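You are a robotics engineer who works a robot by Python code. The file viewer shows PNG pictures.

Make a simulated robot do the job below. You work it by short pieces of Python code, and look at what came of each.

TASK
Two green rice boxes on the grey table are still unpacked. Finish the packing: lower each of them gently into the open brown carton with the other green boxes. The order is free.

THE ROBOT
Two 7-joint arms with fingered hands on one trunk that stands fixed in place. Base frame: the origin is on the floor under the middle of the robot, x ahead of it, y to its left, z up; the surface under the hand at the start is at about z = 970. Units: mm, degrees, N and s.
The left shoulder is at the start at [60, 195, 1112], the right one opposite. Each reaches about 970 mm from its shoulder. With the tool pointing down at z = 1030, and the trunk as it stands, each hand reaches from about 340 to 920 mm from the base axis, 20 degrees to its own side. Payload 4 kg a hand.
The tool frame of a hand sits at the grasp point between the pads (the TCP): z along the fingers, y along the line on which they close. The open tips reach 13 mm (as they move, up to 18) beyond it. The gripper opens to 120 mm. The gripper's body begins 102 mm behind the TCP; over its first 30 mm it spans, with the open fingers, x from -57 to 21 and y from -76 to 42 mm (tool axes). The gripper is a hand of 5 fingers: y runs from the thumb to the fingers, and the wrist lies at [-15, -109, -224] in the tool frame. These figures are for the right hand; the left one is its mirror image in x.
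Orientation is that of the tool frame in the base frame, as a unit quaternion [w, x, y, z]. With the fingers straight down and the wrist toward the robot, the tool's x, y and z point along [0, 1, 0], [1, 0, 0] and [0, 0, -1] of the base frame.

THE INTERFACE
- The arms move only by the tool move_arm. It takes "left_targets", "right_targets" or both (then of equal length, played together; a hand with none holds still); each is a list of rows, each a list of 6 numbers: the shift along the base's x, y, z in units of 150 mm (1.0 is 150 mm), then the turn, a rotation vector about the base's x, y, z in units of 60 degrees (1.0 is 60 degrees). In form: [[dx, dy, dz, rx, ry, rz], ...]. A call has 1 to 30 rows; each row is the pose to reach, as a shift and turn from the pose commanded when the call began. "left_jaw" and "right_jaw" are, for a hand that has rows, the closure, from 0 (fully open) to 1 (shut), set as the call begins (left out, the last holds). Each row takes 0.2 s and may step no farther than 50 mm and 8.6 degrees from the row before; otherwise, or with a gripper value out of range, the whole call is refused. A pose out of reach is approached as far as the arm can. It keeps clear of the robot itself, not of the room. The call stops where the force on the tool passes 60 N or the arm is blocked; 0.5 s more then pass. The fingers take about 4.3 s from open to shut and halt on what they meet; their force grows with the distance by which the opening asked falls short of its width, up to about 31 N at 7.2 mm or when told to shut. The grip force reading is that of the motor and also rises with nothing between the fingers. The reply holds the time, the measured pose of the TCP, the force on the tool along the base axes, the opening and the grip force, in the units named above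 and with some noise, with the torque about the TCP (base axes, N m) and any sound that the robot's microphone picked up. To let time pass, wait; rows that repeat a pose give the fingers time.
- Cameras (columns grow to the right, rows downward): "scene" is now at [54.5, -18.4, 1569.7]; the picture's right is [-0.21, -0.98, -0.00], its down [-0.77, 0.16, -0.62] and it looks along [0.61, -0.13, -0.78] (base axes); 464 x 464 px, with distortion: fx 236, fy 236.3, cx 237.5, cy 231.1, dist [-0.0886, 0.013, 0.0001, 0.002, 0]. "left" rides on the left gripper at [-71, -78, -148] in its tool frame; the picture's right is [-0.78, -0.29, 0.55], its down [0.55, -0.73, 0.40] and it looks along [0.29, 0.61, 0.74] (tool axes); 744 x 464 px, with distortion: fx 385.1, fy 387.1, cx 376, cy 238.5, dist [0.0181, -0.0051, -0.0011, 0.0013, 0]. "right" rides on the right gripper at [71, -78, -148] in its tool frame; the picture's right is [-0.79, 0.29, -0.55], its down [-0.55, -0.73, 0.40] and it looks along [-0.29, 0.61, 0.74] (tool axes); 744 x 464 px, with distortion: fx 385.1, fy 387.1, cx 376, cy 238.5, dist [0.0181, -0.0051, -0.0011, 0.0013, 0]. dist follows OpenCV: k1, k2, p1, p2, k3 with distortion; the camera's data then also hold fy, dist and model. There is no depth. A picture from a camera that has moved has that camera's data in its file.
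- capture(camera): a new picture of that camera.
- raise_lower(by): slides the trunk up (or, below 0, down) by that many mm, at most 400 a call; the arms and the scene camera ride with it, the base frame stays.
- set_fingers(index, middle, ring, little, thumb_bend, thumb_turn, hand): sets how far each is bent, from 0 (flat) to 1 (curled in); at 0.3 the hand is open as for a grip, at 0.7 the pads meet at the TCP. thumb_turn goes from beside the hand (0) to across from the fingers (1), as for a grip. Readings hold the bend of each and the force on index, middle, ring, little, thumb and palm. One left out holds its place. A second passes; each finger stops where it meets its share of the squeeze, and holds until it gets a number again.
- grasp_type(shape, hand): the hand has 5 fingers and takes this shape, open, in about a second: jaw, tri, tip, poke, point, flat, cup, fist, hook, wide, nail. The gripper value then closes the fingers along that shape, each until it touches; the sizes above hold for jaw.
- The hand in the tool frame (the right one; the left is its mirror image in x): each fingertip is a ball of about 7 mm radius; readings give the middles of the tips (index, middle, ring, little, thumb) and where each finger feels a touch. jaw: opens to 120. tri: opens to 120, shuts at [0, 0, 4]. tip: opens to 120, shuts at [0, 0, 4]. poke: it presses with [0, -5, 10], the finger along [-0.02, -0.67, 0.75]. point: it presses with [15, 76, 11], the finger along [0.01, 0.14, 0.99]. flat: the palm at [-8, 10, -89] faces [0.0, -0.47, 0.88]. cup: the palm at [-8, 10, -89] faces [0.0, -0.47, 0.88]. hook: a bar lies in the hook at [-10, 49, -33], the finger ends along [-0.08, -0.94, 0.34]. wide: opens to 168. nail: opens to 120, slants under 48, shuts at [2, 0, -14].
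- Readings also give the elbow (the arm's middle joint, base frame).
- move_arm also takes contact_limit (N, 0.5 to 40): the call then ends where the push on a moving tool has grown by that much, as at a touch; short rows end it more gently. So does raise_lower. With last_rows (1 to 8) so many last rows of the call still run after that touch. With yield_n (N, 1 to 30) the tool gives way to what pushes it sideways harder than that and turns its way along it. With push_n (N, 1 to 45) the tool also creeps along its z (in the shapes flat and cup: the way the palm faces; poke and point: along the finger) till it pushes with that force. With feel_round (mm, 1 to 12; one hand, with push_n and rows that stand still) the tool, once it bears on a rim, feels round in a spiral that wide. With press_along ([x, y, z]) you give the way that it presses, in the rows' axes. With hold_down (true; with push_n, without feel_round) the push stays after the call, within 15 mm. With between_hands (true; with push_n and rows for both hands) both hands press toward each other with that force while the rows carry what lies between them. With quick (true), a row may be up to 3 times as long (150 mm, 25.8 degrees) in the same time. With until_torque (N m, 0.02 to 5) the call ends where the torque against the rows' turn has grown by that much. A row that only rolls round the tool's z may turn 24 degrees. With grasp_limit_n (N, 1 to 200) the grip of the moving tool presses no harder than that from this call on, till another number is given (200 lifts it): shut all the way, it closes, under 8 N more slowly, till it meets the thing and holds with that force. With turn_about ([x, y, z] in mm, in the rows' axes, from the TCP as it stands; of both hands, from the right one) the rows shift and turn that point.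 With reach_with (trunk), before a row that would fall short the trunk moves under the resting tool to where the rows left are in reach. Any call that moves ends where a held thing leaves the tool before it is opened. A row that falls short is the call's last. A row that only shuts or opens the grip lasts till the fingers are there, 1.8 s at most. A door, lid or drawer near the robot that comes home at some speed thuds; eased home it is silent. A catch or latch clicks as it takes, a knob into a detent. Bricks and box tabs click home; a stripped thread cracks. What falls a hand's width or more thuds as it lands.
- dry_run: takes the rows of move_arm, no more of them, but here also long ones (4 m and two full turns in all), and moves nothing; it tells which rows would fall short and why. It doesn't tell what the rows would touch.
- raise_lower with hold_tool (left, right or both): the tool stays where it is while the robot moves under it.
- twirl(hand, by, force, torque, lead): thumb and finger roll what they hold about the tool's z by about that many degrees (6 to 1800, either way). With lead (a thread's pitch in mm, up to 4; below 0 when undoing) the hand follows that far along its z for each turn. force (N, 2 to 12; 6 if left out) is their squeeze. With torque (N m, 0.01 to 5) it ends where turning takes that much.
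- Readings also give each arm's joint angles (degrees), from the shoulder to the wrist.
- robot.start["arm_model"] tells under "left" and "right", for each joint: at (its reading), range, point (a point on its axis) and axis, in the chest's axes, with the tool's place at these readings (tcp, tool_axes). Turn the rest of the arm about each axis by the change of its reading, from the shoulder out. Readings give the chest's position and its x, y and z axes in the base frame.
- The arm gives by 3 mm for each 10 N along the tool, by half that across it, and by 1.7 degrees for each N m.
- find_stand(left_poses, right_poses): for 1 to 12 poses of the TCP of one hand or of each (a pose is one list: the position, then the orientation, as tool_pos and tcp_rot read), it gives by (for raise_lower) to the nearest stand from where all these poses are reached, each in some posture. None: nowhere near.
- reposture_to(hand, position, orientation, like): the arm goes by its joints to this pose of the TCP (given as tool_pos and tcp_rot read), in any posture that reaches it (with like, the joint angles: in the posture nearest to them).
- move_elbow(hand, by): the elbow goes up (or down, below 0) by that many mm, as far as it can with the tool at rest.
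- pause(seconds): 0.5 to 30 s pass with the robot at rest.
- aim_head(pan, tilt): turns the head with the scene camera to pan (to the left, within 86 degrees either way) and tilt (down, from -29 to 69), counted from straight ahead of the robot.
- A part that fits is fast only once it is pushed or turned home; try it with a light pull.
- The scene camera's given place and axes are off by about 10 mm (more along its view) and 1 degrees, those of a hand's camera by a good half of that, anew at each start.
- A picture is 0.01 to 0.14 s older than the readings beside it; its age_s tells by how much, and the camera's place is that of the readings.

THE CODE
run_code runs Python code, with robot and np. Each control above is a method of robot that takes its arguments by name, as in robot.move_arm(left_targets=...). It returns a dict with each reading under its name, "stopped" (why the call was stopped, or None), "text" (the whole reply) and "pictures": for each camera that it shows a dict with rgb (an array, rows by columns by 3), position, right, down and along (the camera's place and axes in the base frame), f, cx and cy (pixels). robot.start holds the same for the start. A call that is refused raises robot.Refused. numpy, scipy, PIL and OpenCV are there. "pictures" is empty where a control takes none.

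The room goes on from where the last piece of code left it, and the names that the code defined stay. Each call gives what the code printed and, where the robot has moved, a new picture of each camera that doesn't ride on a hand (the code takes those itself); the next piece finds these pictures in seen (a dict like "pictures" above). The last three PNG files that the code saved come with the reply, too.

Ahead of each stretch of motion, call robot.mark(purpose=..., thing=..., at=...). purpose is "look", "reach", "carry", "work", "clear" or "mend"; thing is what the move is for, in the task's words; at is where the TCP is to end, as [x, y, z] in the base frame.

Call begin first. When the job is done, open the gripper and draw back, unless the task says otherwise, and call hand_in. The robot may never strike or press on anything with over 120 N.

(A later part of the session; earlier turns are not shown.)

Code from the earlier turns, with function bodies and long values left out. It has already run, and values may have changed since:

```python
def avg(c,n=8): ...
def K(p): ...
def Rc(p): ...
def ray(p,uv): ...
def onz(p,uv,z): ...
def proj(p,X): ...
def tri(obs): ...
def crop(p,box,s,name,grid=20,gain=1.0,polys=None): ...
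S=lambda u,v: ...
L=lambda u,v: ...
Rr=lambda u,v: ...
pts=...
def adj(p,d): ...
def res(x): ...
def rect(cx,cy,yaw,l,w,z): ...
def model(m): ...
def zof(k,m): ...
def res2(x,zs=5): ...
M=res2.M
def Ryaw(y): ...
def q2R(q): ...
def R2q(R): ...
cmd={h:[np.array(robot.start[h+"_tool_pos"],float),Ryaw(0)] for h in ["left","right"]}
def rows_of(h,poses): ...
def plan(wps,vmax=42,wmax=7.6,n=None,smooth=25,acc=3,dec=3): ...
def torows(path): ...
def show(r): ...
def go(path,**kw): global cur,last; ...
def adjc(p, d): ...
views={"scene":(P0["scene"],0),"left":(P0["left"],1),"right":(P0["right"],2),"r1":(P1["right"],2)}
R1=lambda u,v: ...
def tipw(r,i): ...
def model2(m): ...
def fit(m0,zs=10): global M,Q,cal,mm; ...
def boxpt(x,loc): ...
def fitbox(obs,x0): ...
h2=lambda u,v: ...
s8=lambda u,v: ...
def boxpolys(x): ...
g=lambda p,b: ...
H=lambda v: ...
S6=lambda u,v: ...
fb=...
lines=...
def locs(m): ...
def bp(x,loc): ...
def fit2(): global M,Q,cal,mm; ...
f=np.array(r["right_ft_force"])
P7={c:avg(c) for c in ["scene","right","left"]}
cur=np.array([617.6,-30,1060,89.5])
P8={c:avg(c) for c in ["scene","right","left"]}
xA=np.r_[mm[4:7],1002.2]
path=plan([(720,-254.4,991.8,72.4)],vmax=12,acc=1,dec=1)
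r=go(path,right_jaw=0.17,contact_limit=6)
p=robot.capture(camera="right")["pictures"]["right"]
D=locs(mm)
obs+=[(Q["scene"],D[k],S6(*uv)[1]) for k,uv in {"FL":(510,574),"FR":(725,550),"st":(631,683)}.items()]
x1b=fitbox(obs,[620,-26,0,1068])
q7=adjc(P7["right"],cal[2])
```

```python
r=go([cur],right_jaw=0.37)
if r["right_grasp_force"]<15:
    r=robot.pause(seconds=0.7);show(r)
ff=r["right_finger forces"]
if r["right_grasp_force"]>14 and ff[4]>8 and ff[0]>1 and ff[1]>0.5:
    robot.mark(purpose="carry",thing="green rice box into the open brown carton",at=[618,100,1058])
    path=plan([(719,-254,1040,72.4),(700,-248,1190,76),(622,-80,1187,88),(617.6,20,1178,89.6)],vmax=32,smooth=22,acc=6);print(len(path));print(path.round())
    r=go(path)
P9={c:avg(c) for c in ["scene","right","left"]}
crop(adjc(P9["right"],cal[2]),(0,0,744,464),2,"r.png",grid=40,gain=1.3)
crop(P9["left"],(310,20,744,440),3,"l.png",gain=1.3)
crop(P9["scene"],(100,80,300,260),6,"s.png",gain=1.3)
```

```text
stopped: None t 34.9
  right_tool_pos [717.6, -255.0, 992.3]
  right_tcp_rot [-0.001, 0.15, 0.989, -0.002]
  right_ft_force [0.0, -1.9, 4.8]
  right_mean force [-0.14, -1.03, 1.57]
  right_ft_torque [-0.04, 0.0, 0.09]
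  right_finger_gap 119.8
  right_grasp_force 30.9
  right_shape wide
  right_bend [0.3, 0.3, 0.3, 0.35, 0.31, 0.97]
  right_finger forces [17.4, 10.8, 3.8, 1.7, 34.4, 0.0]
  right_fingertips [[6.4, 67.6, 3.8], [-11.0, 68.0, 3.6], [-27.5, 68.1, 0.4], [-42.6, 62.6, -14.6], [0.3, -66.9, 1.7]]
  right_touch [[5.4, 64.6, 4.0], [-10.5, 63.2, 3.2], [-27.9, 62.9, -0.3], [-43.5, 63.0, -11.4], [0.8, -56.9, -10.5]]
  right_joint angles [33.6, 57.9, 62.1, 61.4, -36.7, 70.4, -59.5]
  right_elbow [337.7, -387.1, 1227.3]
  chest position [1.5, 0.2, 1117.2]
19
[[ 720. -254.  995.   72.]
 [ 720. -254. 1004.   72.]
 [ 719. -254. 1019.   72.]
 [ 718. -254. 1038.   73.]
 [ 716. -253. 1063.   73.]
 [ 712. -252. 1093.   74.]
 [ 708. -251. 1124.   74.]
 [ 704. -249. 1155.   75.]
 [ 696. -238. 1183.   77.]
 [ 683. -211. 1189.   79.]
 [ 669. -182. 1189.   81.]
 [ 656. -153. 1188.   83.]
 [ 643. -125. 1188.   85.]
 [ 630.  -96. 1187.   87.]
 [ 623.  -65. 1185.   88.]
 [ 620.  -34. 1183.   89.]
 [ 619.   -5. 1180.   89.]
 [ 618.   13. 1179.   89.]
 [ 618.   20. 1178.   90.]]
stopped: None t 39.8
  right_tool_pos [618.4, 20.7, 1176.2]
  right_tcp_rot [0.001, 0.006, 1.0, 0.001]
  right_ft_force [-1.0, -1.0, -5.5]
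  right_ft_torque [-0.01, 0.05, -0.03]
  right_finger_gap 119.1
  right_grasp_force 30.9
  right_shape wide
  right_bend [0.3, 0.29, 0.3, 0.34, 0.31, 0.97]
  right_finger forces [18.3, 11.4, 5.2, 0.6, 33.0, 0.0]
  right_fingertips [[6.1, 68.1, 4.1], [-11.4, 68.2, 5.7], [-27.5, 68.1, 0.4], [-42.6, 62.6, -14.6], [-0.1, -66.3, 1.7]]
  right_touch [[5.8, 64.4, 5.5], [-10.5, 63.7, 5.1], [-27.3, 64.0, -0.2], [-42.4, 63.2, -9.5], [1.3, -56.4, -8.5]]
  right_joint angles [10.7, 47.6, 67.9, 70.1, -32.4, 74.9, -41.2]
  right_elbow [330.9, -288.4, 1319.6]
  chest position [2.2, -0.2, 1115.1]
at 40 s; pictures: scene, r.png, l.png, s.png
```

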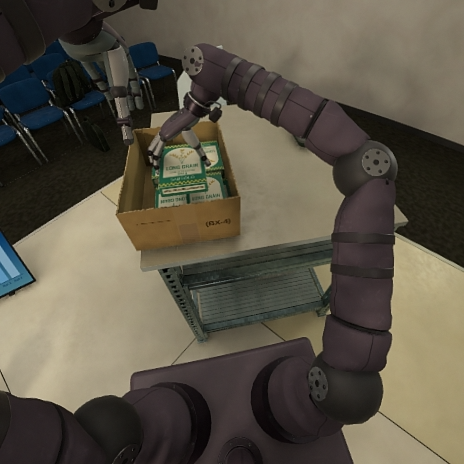

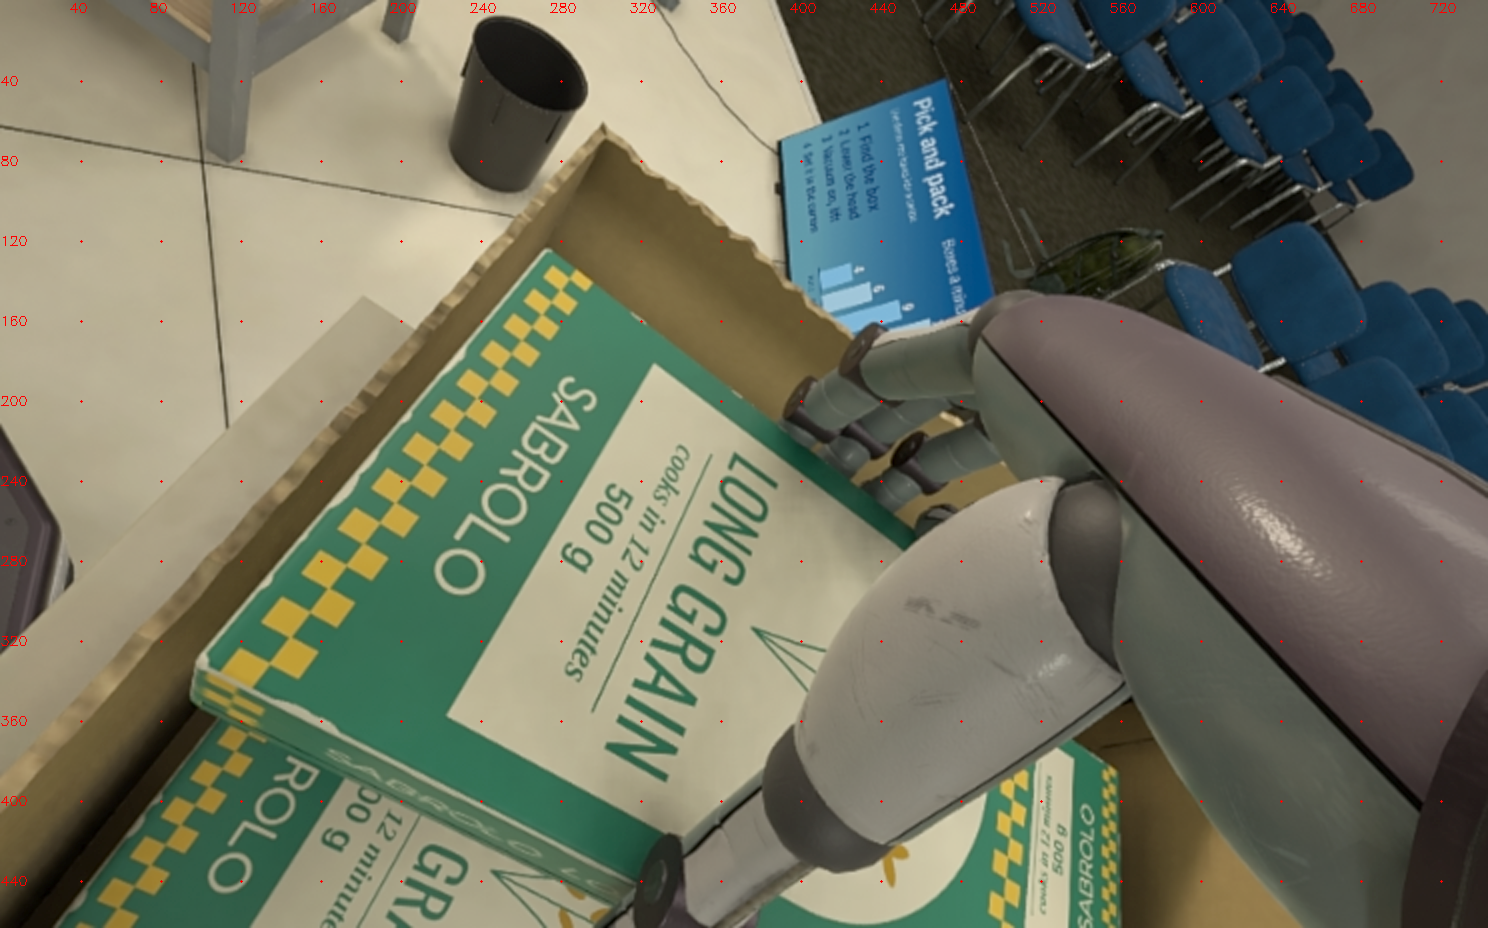

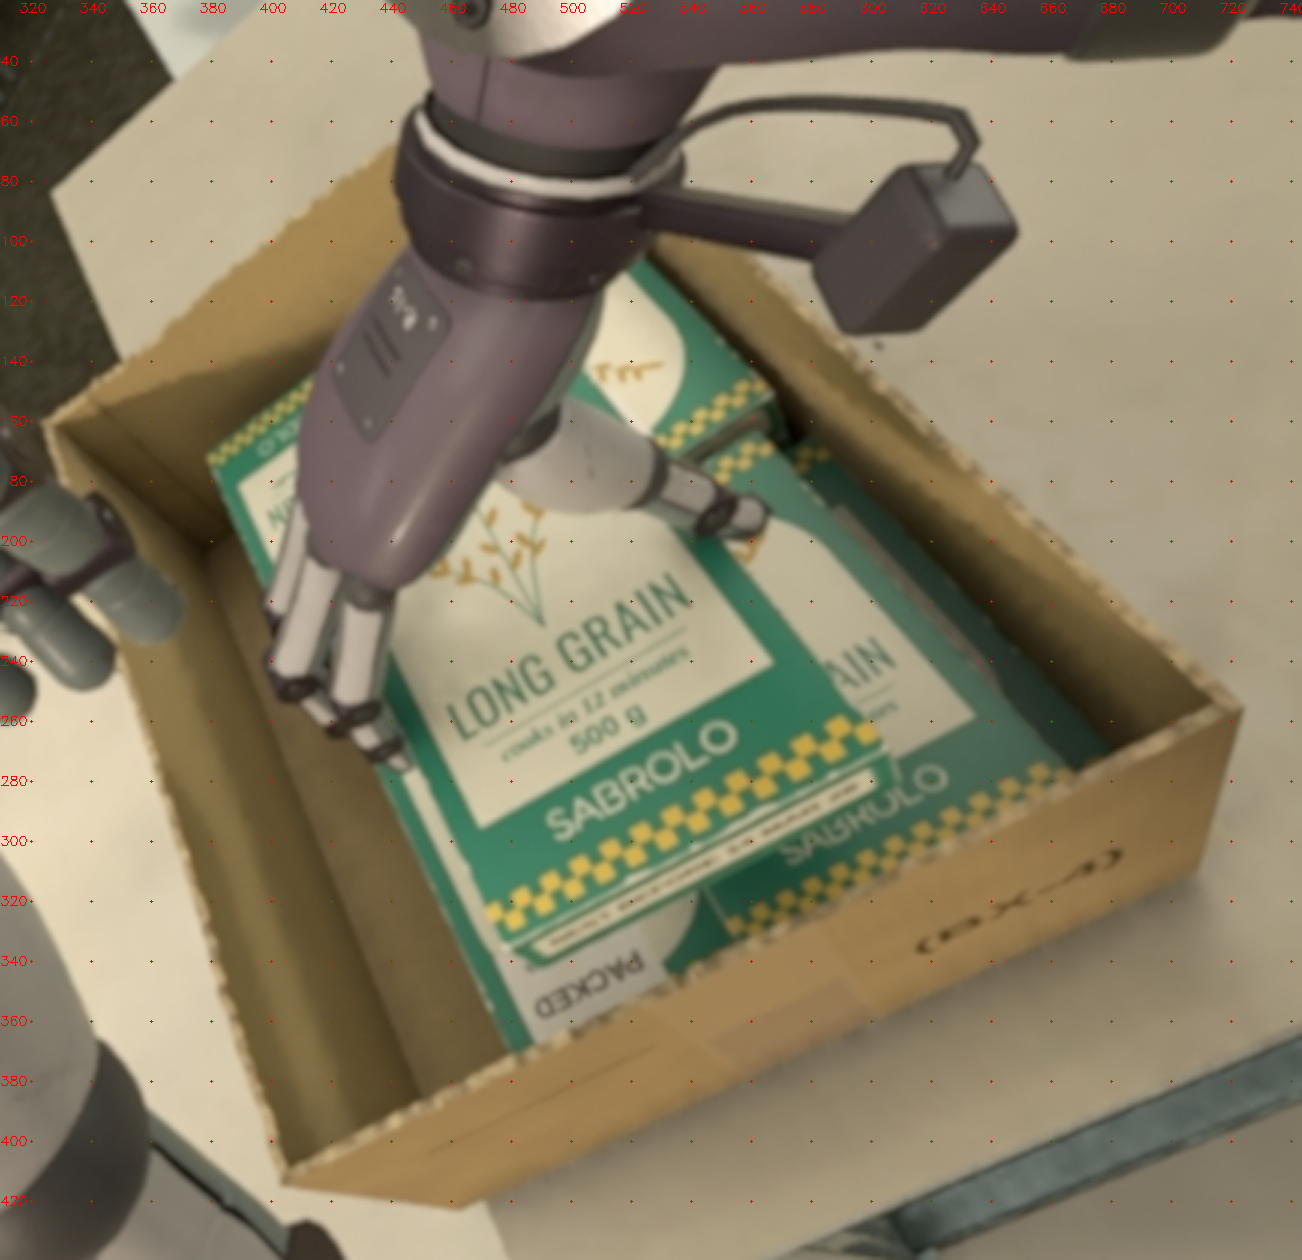

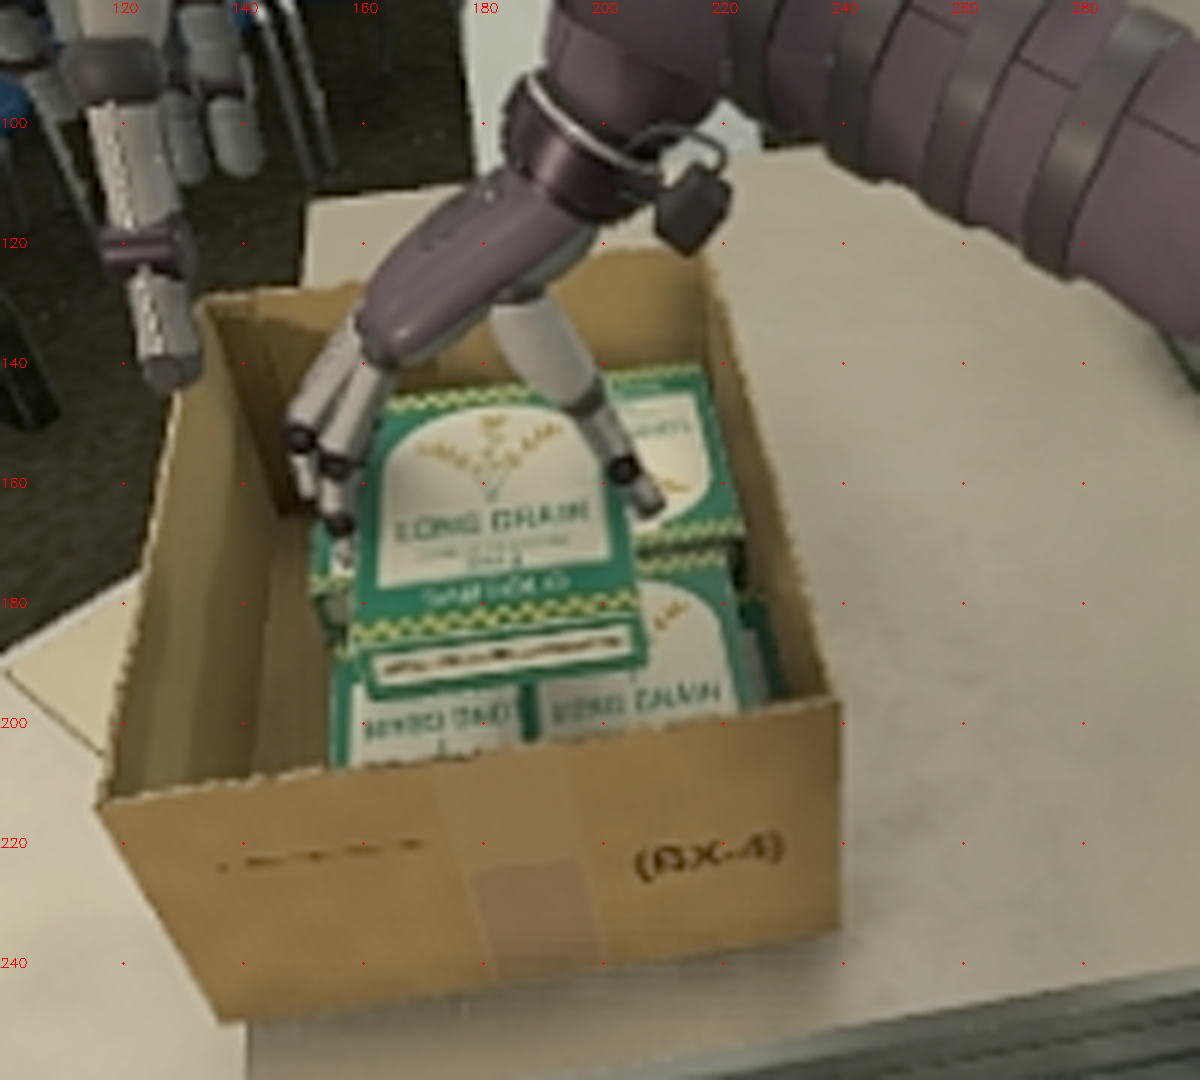

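```python
views.update({"r9":(P9["right"],2),"r7":(P7["right"],2),"r8":(P8["right"],2)})
R9,R7,R8=H("r9"),H("r7"),H("r8")
pts["rimNL"].append(R9(603,122));pts["far_FL"].append(R9(1119,769));pts["rimFR"].append(R8(1400,358))
pts["near_NR"].append(R7(108,829))
for k,uv in {"A_NL":(475,364),"A_NR":(170,738),"A_w1":(568,457),"A_w2":(374,772),"A_st":(646,684)}.items(): pts[k].append(R8(*uv))
lines+=[("r7",h2(1020,3),"rimNL","rimFL"),("r7",h2(1190,178),"rimNL","rimFL"),("r7",h2(1450,448),"rimNL","rimFL"),("r9",h2(850,338),"rimNL","rimFL"),("r9",h2(0,780),"rimNL","rimNR"),("r7",h2(0,872),"rimNR","rimFR"),("r7",h2(0,378),"rimNL","rimNR"),("r8",h2(130,133),"botNR","botFR"),("r8",h2(760,408),"botNR","botFR")]
fb["H9"]=dict(x=[622,24,1187,0,0,-1],flat=False,z=None,obs={"NL":[R9(548,248),L(506,948),S6(349,649)],"NR":[R9(195,661),L(891,747),S6(642,614)],"w1":[R9(654,364),L(478,831),S6(377,589)],"w2":[R9(447,716),L(775,663),S6(611,556)],"st":[R9(751,627),L(543,627),S6(491,503)],"NLb":[L(537,968),S6(367,701)],"NRb":[L(899,784),S6(648,665),R9(191,700)]})
fb["B1"]=dict(x=[620,-26,1069,0,0,-1],flat=True,z=None,obs={"FL":[L(511,581),S6(510,574)],"FR":[L(764,432),S6(725,550)],"w1":[L(713,856),R7(649,368)],"w2":[L(975,715),R7(441,725)],"st":[L(756,682),S6(631,683),R9(491,870),R7(750,632)],"NL":[R7(541,254)],"NR":[R7(186,673)]})
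fit2()
D=locs(mm)
for k in M:
    if k[:3] in ("rim","far","nea"): print(k,M[k].round(1))
for n in ["H9","B1"]:
    for k in ["FL","FR","NR","NL"]: print(n,k,bp(fb[n]["x"],D[k]).round(1))
print("lower layer NL",onz(Q["r7"],h2(642,149),mm[16]-mm[3]))
print("middle finger knuckle outer",tri([(Q["left"],L(266,672)[1]),(Q["scene"],S6(283,432)[1])]))
print("thumb outer",tri([(Q["left"],L(769,508)[1]),(Q["scene"],S6(667,504)[1])]))
```

```text
[[ -0.13  -3.04   8.12  -0.07  -0.6   -0.34]
 [ -1.66   0.02  -2.62   0.24  -0.19   0.04]
 [  3.67  -0.87 -12.97   0.44   0.22   0.17]] 0.7746302966927935 4.235794501657395
[ 973.1  188.4  119.5   29.3  723.5 -253.8  -17.7  652.5 -514.4   26.9  728.7   44.    -0.8  435.5  320.2  166.  1068.8  -56.4   49.7   -4.7]
B2 [ 657.2 -562.8 1002.4    0.    -0.   210.8]
H6 [ 621.3  -20.8 1192.4    0.3   -1.1   -1.5]
H9 [ 622.9   24.6 1186.7    0.2    0.    -1.3]
B1 [ 621.4  -26.9 1069.8   -0.    -0.    -1.2]
rimFL [ 948.7  200.9 1139.1]
rimFR [ 944.  -119.3 1139.1]
rimNR [ 508.6 -112.9 1139.1]
rimNL [ 513.3  207.3 1139.1]
far_FR [ 915.5 -107.  1068.8]
far_FL [ 917.   139.4 1068.8]
far_NL [ 727.9  143.  1068.8]
far_NR [ 727.5 -103.6 1068.8]
farR_NL [ 728.9   15.4 1068.8]
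farR_st [ 829.7  -44.5 1068.8]
farR_w [ 882.9    4.5 1068.8]
nearR_w [ 682.1    0.  1039.5]
nearL_w [ 680.    26.  1039.5]
nearR_st [ 629.   -48.9 1039.5]
near_FL [ 718.7  137.  1039.5]
near_FR [ 713.1 -110.5 1039.5]
nearR_FL [ 716.    11.3 1039.5]
near_NR [ 528.2 -105.3 1039.5]
H9 FL [ 718.5   82.2 1186.9]
H9 FR [ 715.8  -37.2 1186.5]
H9 NR [ 527.4  -33.  1186.5]
H9 NL [ 530.1   86.5 1186.9]
B1 FL [ 716.8   30.9 1069.8]
B1 FR [ 714.3  -88.6 1069.8]
B1 NR [ 526.   -84.7 1069.8]
B1 NL [ 528.4   34.8 1069.8]
lower layer NL [ 529.8501145   136.64751416 1039.46785207]
middle finger knuckle outer (array([ 642.00809278,  109.56737499, 1221.57506879]), [array([-0.1,  0. ]), array([0., 0.])])
thumb outer (array([ 618.45346841,  -53.78907738, 1173.1538732 ]), [array([ 0.3, -0.3]), array([-0.1,  0. ])])
at 40 s; pictures: none, as the robot has not moved
```

```python
robot.mark(purpose="carry",thing="green rice box into the open brown carton",at=[617,94,1060])
path=plan([(617,99,1112,89.8),(617,108.3,1086,89.8)],vmax=20,acc=2,dec=3,smooth=8);print(path.round())
d=robot.dry_run(right_targets=torows(path));print(d["text"])
if d["text"].startswith("every"): r=go(path)
P10={c:avg(c) for c in ["scene","right","left"]}
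crop(adjc(P10["right"],cal[2]),(0,0,744,464),2,"r.png",grid=40,gain=1.3)
crop(P10["left"],(340,160,600,420),5,"l.png",gain=1.5)
crop(P10["scene"],(100,110,250,230),8,"s.png",gain=1.5)
```

```text
[[ 618.   25. 1174.   90.]
 [ 617.   37. 1164.   90.]
 [ 617.   52. 1151.   90.]
 [ 617.   66. 1139.   90.]
 [ 617.   81. 1127.   90.]
 [ 617.   95. 1115.   90.]
 [ 617.  103. 1100.   90.]
 [ 617.  107. 1090.   90.]
 [ 617.  108. 1086.   90.]]
every row is in reach
right fingertips at the last pose, as now bent (base frame): [[611.0, 177.0, 1080.0], [628.0, 177.0, 1079.0], [645.0, 177.0, 1084.0], [659.0, 172.0, 1099.0], [616.0, 43.0, 1082.0]]
stopped: None t 42.2
  right_tool_pos [616.9, 110.0, 1085.6]
  right_tcp_rot [-0.001, 0.002, 1.0, -0.001]
  right_ft_force [0.4, -0.3, -5.9]
  right_ft_torque [-0.02, -0.02, 0.04]
  right_finger_gap 119.5
  right_grasp_force 31.6
  right_shape wide
  right_bend [0.3, 0.3, 0.3, 0.34, 0.3, 0.97]
  right_finger forces [17.7, 10.9, 5.5, 0.8, 31.9, 0.0]
  right_fingertips [[5.8, 67.8, 5.6], [-11.4, 68.2, 5.7], [-27.5, 68.1, 0.4], [-43.2, 63.1, -13.7], [-0.1, -66.3, 1.7]]
  right_touch [[5.1, 63.6, 5.0], [-11.0, 64.1, 4.7], [-27.6, 62.9, -0.5], [-42.6, 63.4, -9.6], [0.6, -57.2, -8.9]]
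  right_joint angles [4.7, 55.5, 61.9, 75.8, -38.2, 62.2, -36.5]
  right_elbow [362.9, -248.4, 1288.7]
  chest position [2.2, 0.1, 1115.2]
at 42 s; pictures: scene, r.png, l.png, s.png
```

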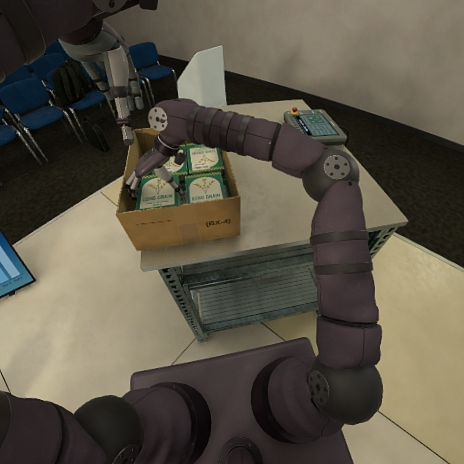

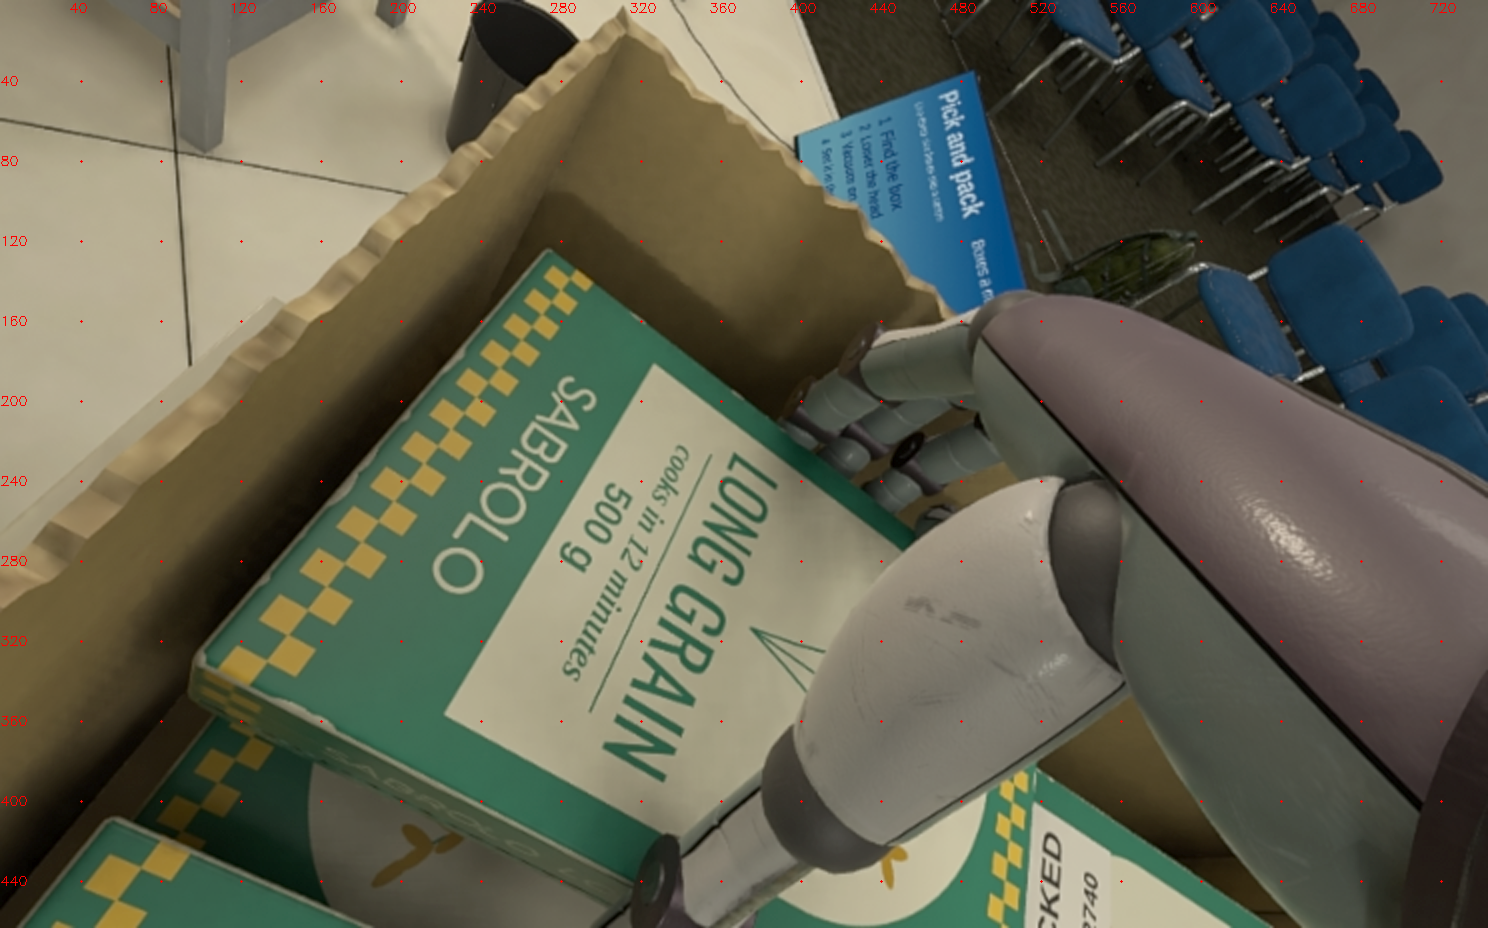

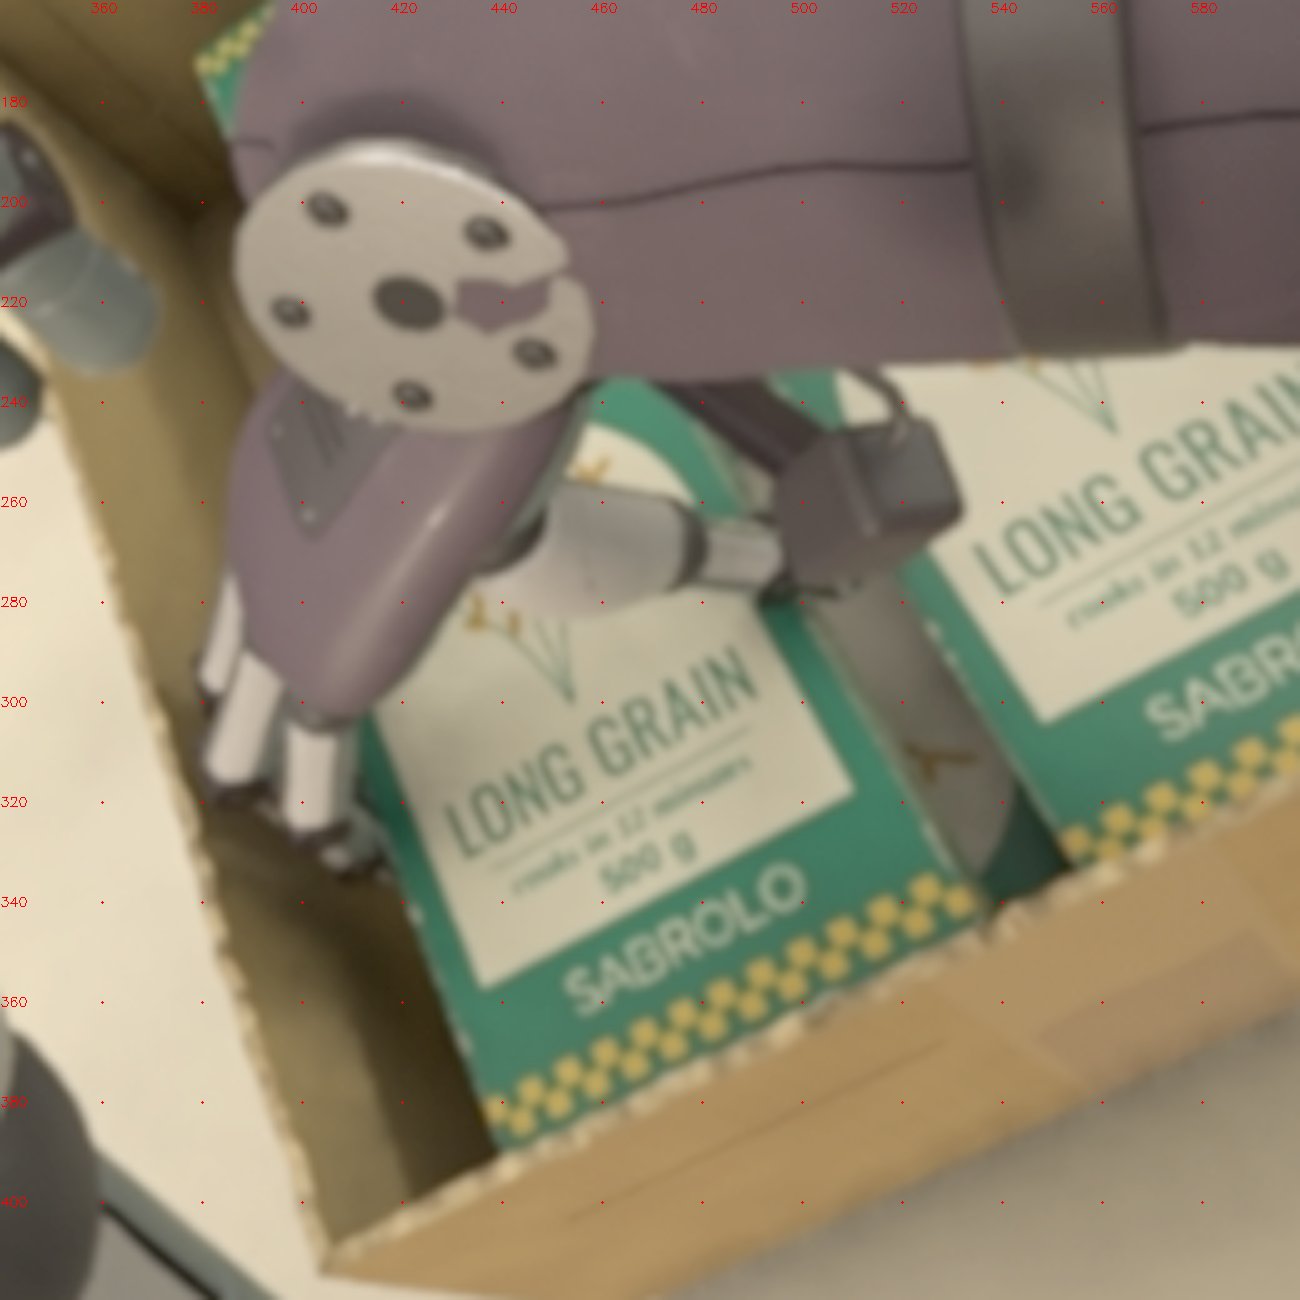

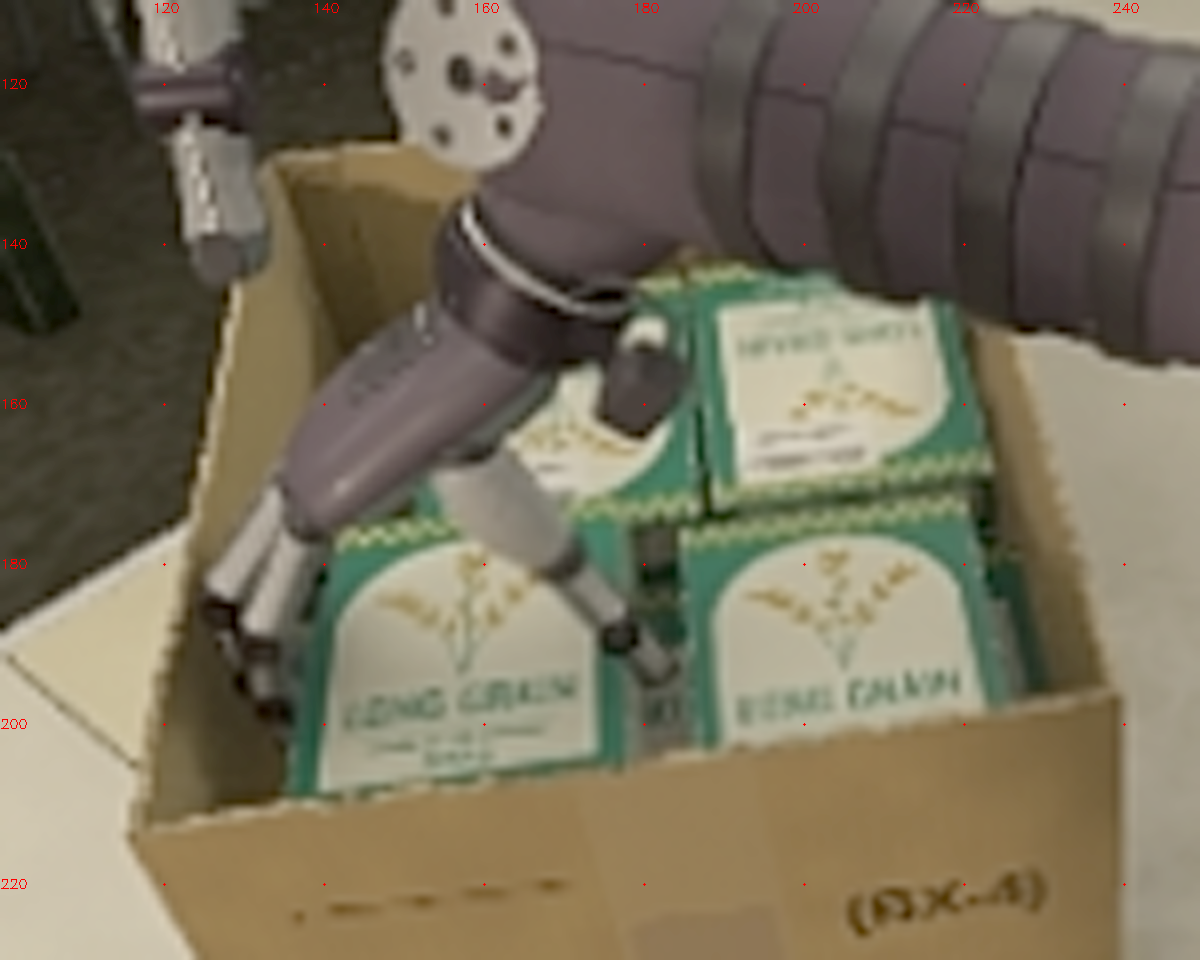

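```python
path=plan([(617,107.8,1064.5,89.8),(617,93,1063,89.8),(617,93,1057.5,89.8)],vmax=4.5,acc=1,dec=2,smooth=2);print(path.round(1))
r=go(path,contact_limit=8)
P11={c:avg(c) for c in ["scene","right","left"]}
crop(adjc(P11["right"],cal[2]),(0,0,744,464),2,"r.png",grid=40,gain=1.3)
crop(P11["left"],(310,20,744,440),3,"l.png",gain=1.3)
crop(P11["scene"],(100,110,250,230),8,"s.png",gain=1.5)
```

```text
[[ 617.   108.2 1082.9   89.8]
 [ 617.   108.1 1078.4   89.8]
 [ 617.   108.  1074.    89.8]
 [ 617.   107.9 1069.5   89.8]
 [ 617.   107.  1065.3   89.8]
 [ 617.   102.8 1064.    89.8]
 [ 617.    98.4 1063.5   89.8]
 [ 617.    94.1 1062.5   89.8]
 [ 617.    93.  1059.1   89.8]
 [ 617.    93.  1057.5   89.8]]
stopped: None t 44.5
  right_tool_pos [615.0, 94.2, 1058.1]
  right_tcp_rot [0.001, 0.002, 1.0, 0.0]
  right_ft_force [0.7, 3.3, -0.6]
  right_ft_torque [-0.13, -0.03, 0.02]
  right_finger_gap 120.3
  right_grasp_force 31.0
  right_shape wide
  right_bend [0.3, 0.3, 0.3, 0.34, 0.3, 0.98]
  right_finger forces [18.3, 11.6, 6.0, 1.7, 37.2, 0.1]
  right_fingertips [[5.3, 66.8, 5.1], [-11.4, 68.2, 5.7], [-27.5, 68.1, 0.4], [-42.8, 61.3, -13.7], [-1.6, -66.2, 1.8]]
  right_touch [[5.8, 63.6, 4.6], [-10.8, 64.2, 5.3], [-28.0, 63.7, -0.2], [-42.7, 62.5, -9.9], [0.3, -57.9, -7.4]]
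  right_joint angles [7.8, 55.1, 60.8, 80.1, -38.0, 58.8, -37.9]
  right_elbow [362.3, -266.0, 1284.7]
  chest position [2.1, 0.3, 1115.3]
at 45 s; pictures: scene, r.png, l.png, s.png
```

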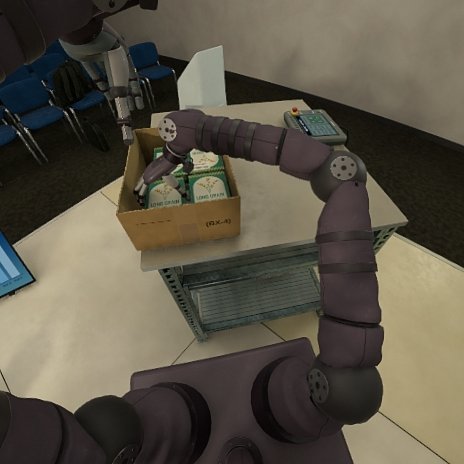

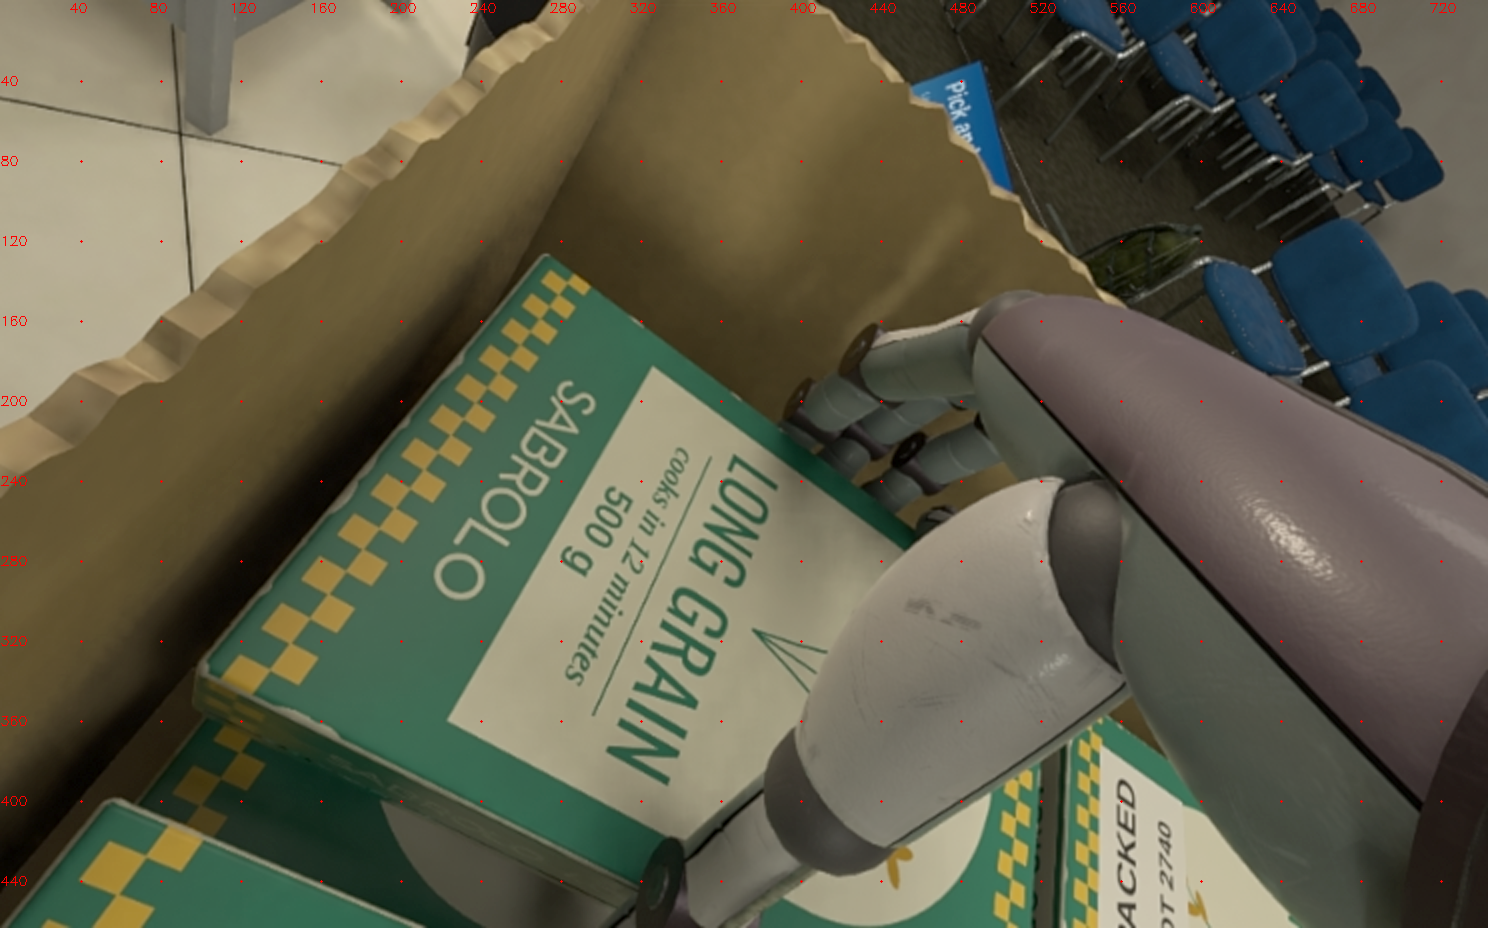

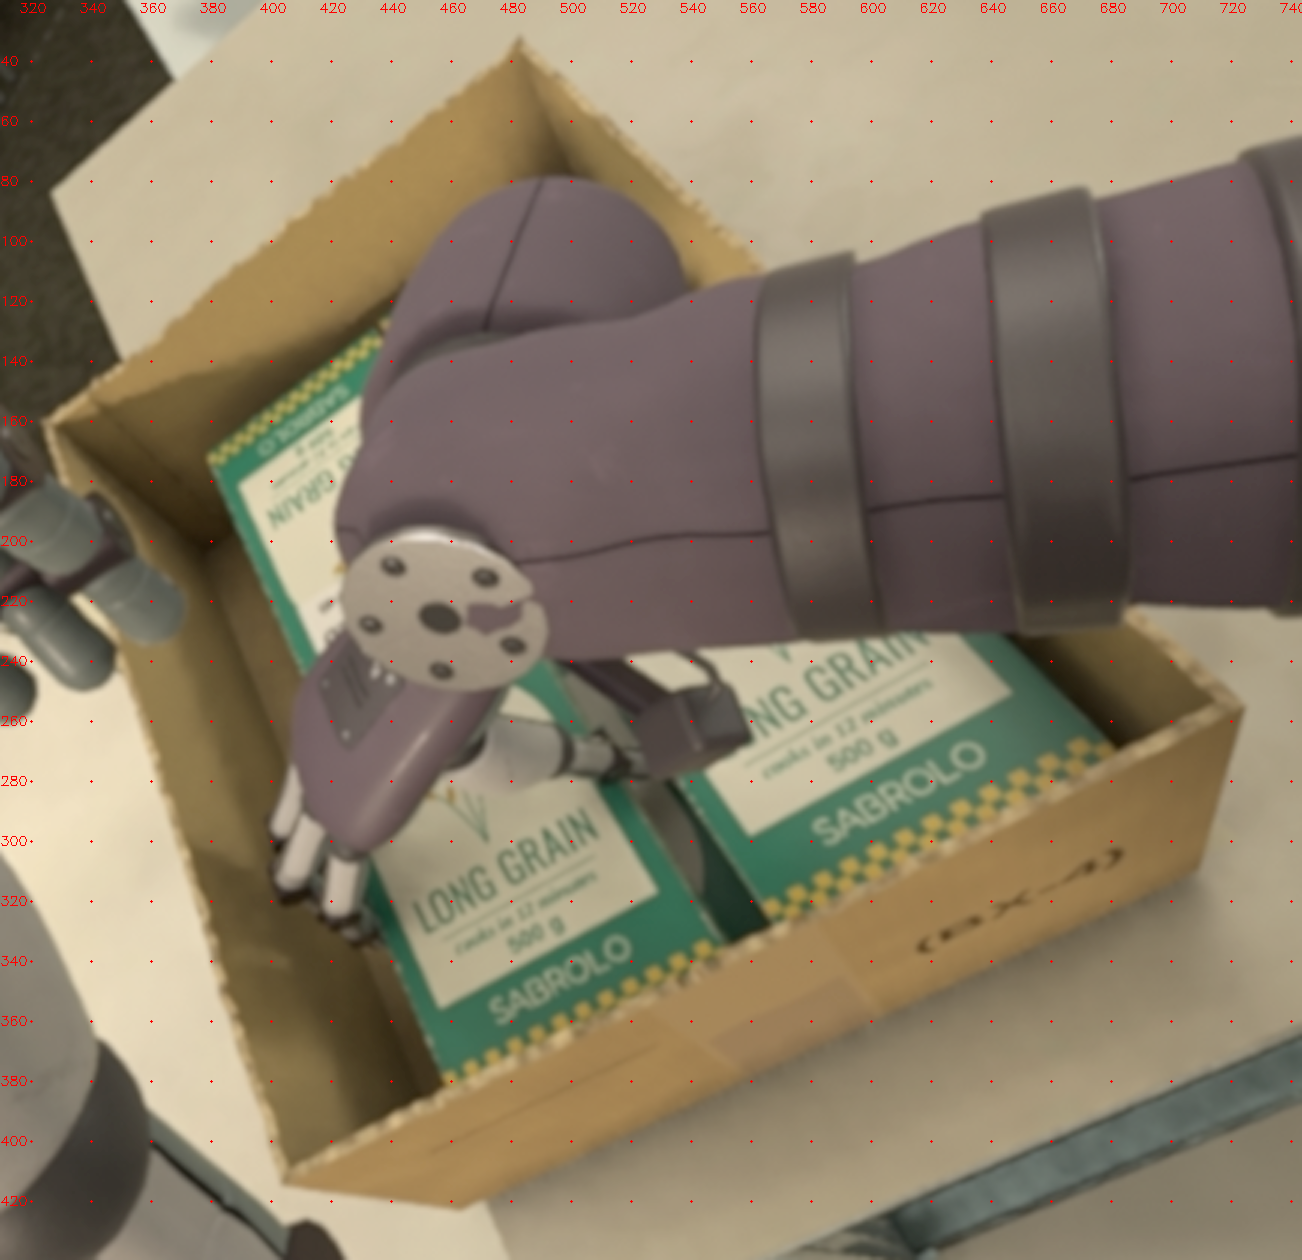

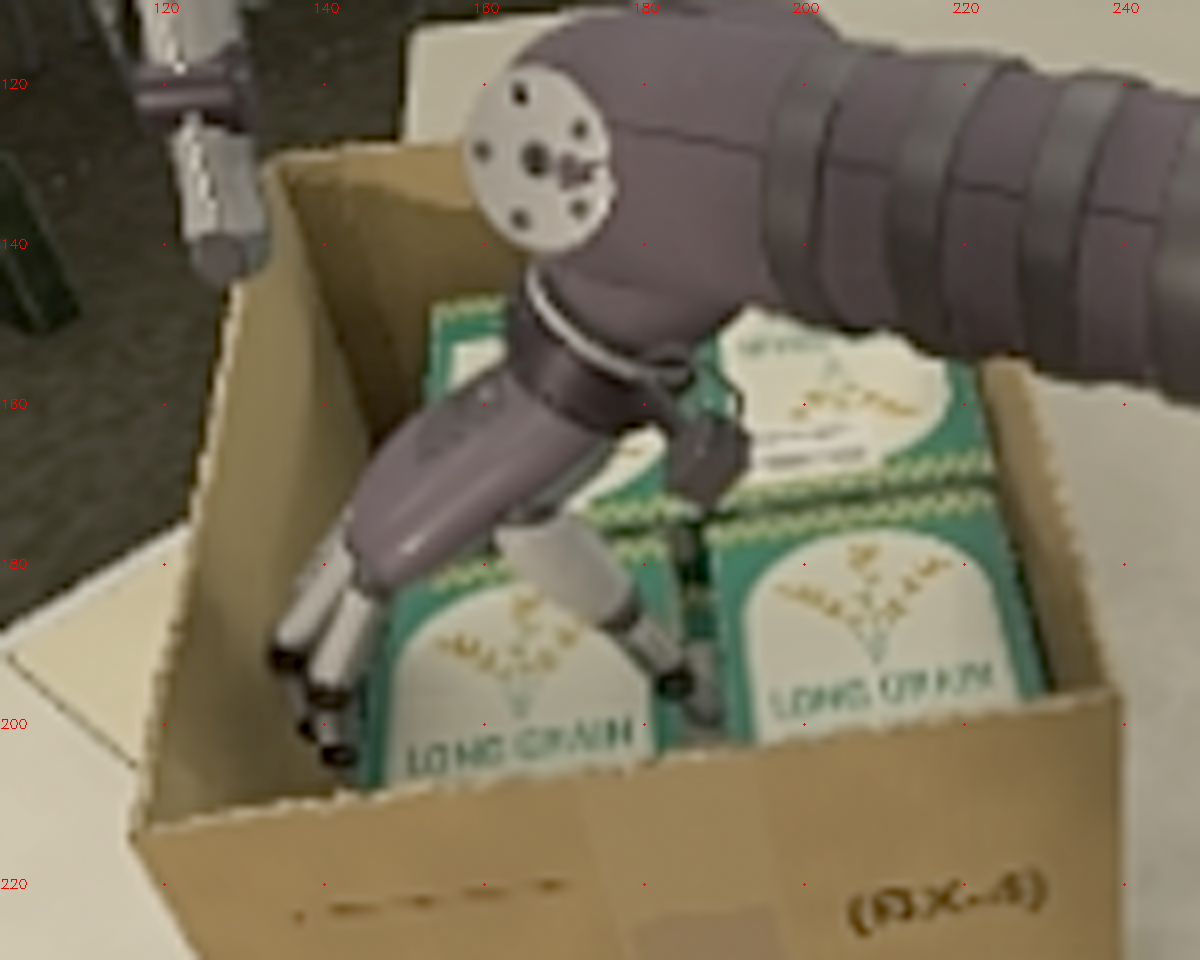

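```python
robot.mark(purpose="clear",thing="green rice boxes in the carton",at=[530,-270,1260])
r=go([cur.copy()]*4,right_jaw=0.24)
ff=r["right_finger forces"]
if max(ff[:4])<0.6 and ff[4]<7:
    path=plan([(617,94.6,1061,89.8),(617,94.5,1105,89.8),(612,10,1190,88),(530,-270,1260,60)],vmax=36,acc=6,dec=3,smooth=6);print(path.round(1))
    d=robot.dry_run(right_targets=torows(path));print(d["text"])
    if d["text"].startswith("every"): r=go(path)
P12={c:avg(c) for c in ["scene","right","left"]}
crop(P12["right"],(0,0,744,464),2,"r.png",grid=0,gain=1.3)
crop(P12["left"],(310,20,744,440),3,"l.png",gain=1.3)
crop(P12["scene"],(110,90,380,260),6,"s.png",gain=1.3)
```

```text
stopped: None t 47.2
  right_tool_pos [614.7, 94.5, 1058.5]
  right_tcp_rot [0.0, 0.003, 1.0, 0.0]
  right_ft_force [-0.4, 2.2, -0.1]
  right_mean force [-0.15, 1.63, -1.06]
  right_ft_torque [-0.03, 0.04, -0.06]
  right_finger_gap 130.2
  right_grasp_force 0.2
  right_shape wide
  right_bend [0.28, 0.28, 0.28, 0.33, 0.4, 0.97]
  right_finger forces [0.0, 0.1, 0.0, 0.0, 2.3, 0.0]
  right_fingertips [[5.9, 70.6, 2.4], [-11.4, 71.2, 2.7], [-28.0, 72.5, -2.1], [-42.8, 65.9, -15.9], [-3.0, -69.4, -0.7]]
  right_touch [None, None, None, None, [0.7, -77.4, -6.0]]
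  right_joint angles [7.7, 55.1, 60.8, 79.9, -37.8, 58.9, -37.8]
  right_elbow [360.7, -266.3, 1285.5]
  chest position [1.8, 0.2, 1115.3]
[[ 617.    93.7 1061.3   89.8]
 [ 617.    94.5 1070.8   89.8]
 [ 617.    94.5 1085.9   89.8]
 [ 616.8   91.9 1106.2   89.7]
 [ 615.8   74.2 1125.4   89.4]
 [ 614.5   51.8 1148.    88.9]
 [ 613.1   28.1 1171.8   88.4]
 [ 609.7    2.2 1191.8   87.2]
 [ 600.6  -29.1 1199.8   84.1]
 [ 591.4  -60.4 1207.6   81. ]
 [ 582.2  -91.7 1215.4   77.8]
 [ 573.1 -122.9 1223.2   74.7]
 [ 563.9 -154.2 1231.1   71.6]
 [ 554.7 -185.5 1238.9   68.4]
 [ 545.6 -216.8 1246.7   65.3]
 [ 537.3 -245.  1253.7   62.5]
 [ 532.1 -262.7 1258.2   60.7]
 [ 530.  -270.  1260.    60. ]]
every row is in reach
right fingertips at the last pose, as now bent (base frame): [[560.0, -205.0, 1255.0], [575.0, -212.0, 1256.0], [590.0, -221.0, 1260.0], [600.0, -233.0, 1274.0], [497.0, -330.0, 1259.0]]
stopped: None t 52.3
  right_tool_pos [528.4, -269.6, 1258.3]
  right_tcp_rot [-0.003, 0.259, 0.966, 0.001]
  right_ft_force [-0.3, 0.8, -0.1]
  right_ft_torque [-0.04, 0.01, 0.0]
  right_finger_gap 127.1
  right_grasp_force 0.1
  right_shape wide
  right_bend [0.28, 0.28, 0.28, 0.29, 0.37, 0.97]
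  right_finger forces [0.1, 0.0, 0.0, 0.1, 0.0, 0.0]
  right_fingertips [[5.9, 70.6, 2.4], [-10.7, 70.6, 1.8], [-28.0, 72.5, -2.1], [-42.6, 70.2, -18.5], [0.6, -71.4, -0.8]]
  right_joint angles [62.2, 12.0, 77.7, 81.8, -3.6, 75.4, -49.7]
  right_elbow [130.4, -363.0, 1412.8]
  chest position [1.3, -0.7, 1115.2]
at 52 s; pictures: scene, r.png, l.png, s.png
```

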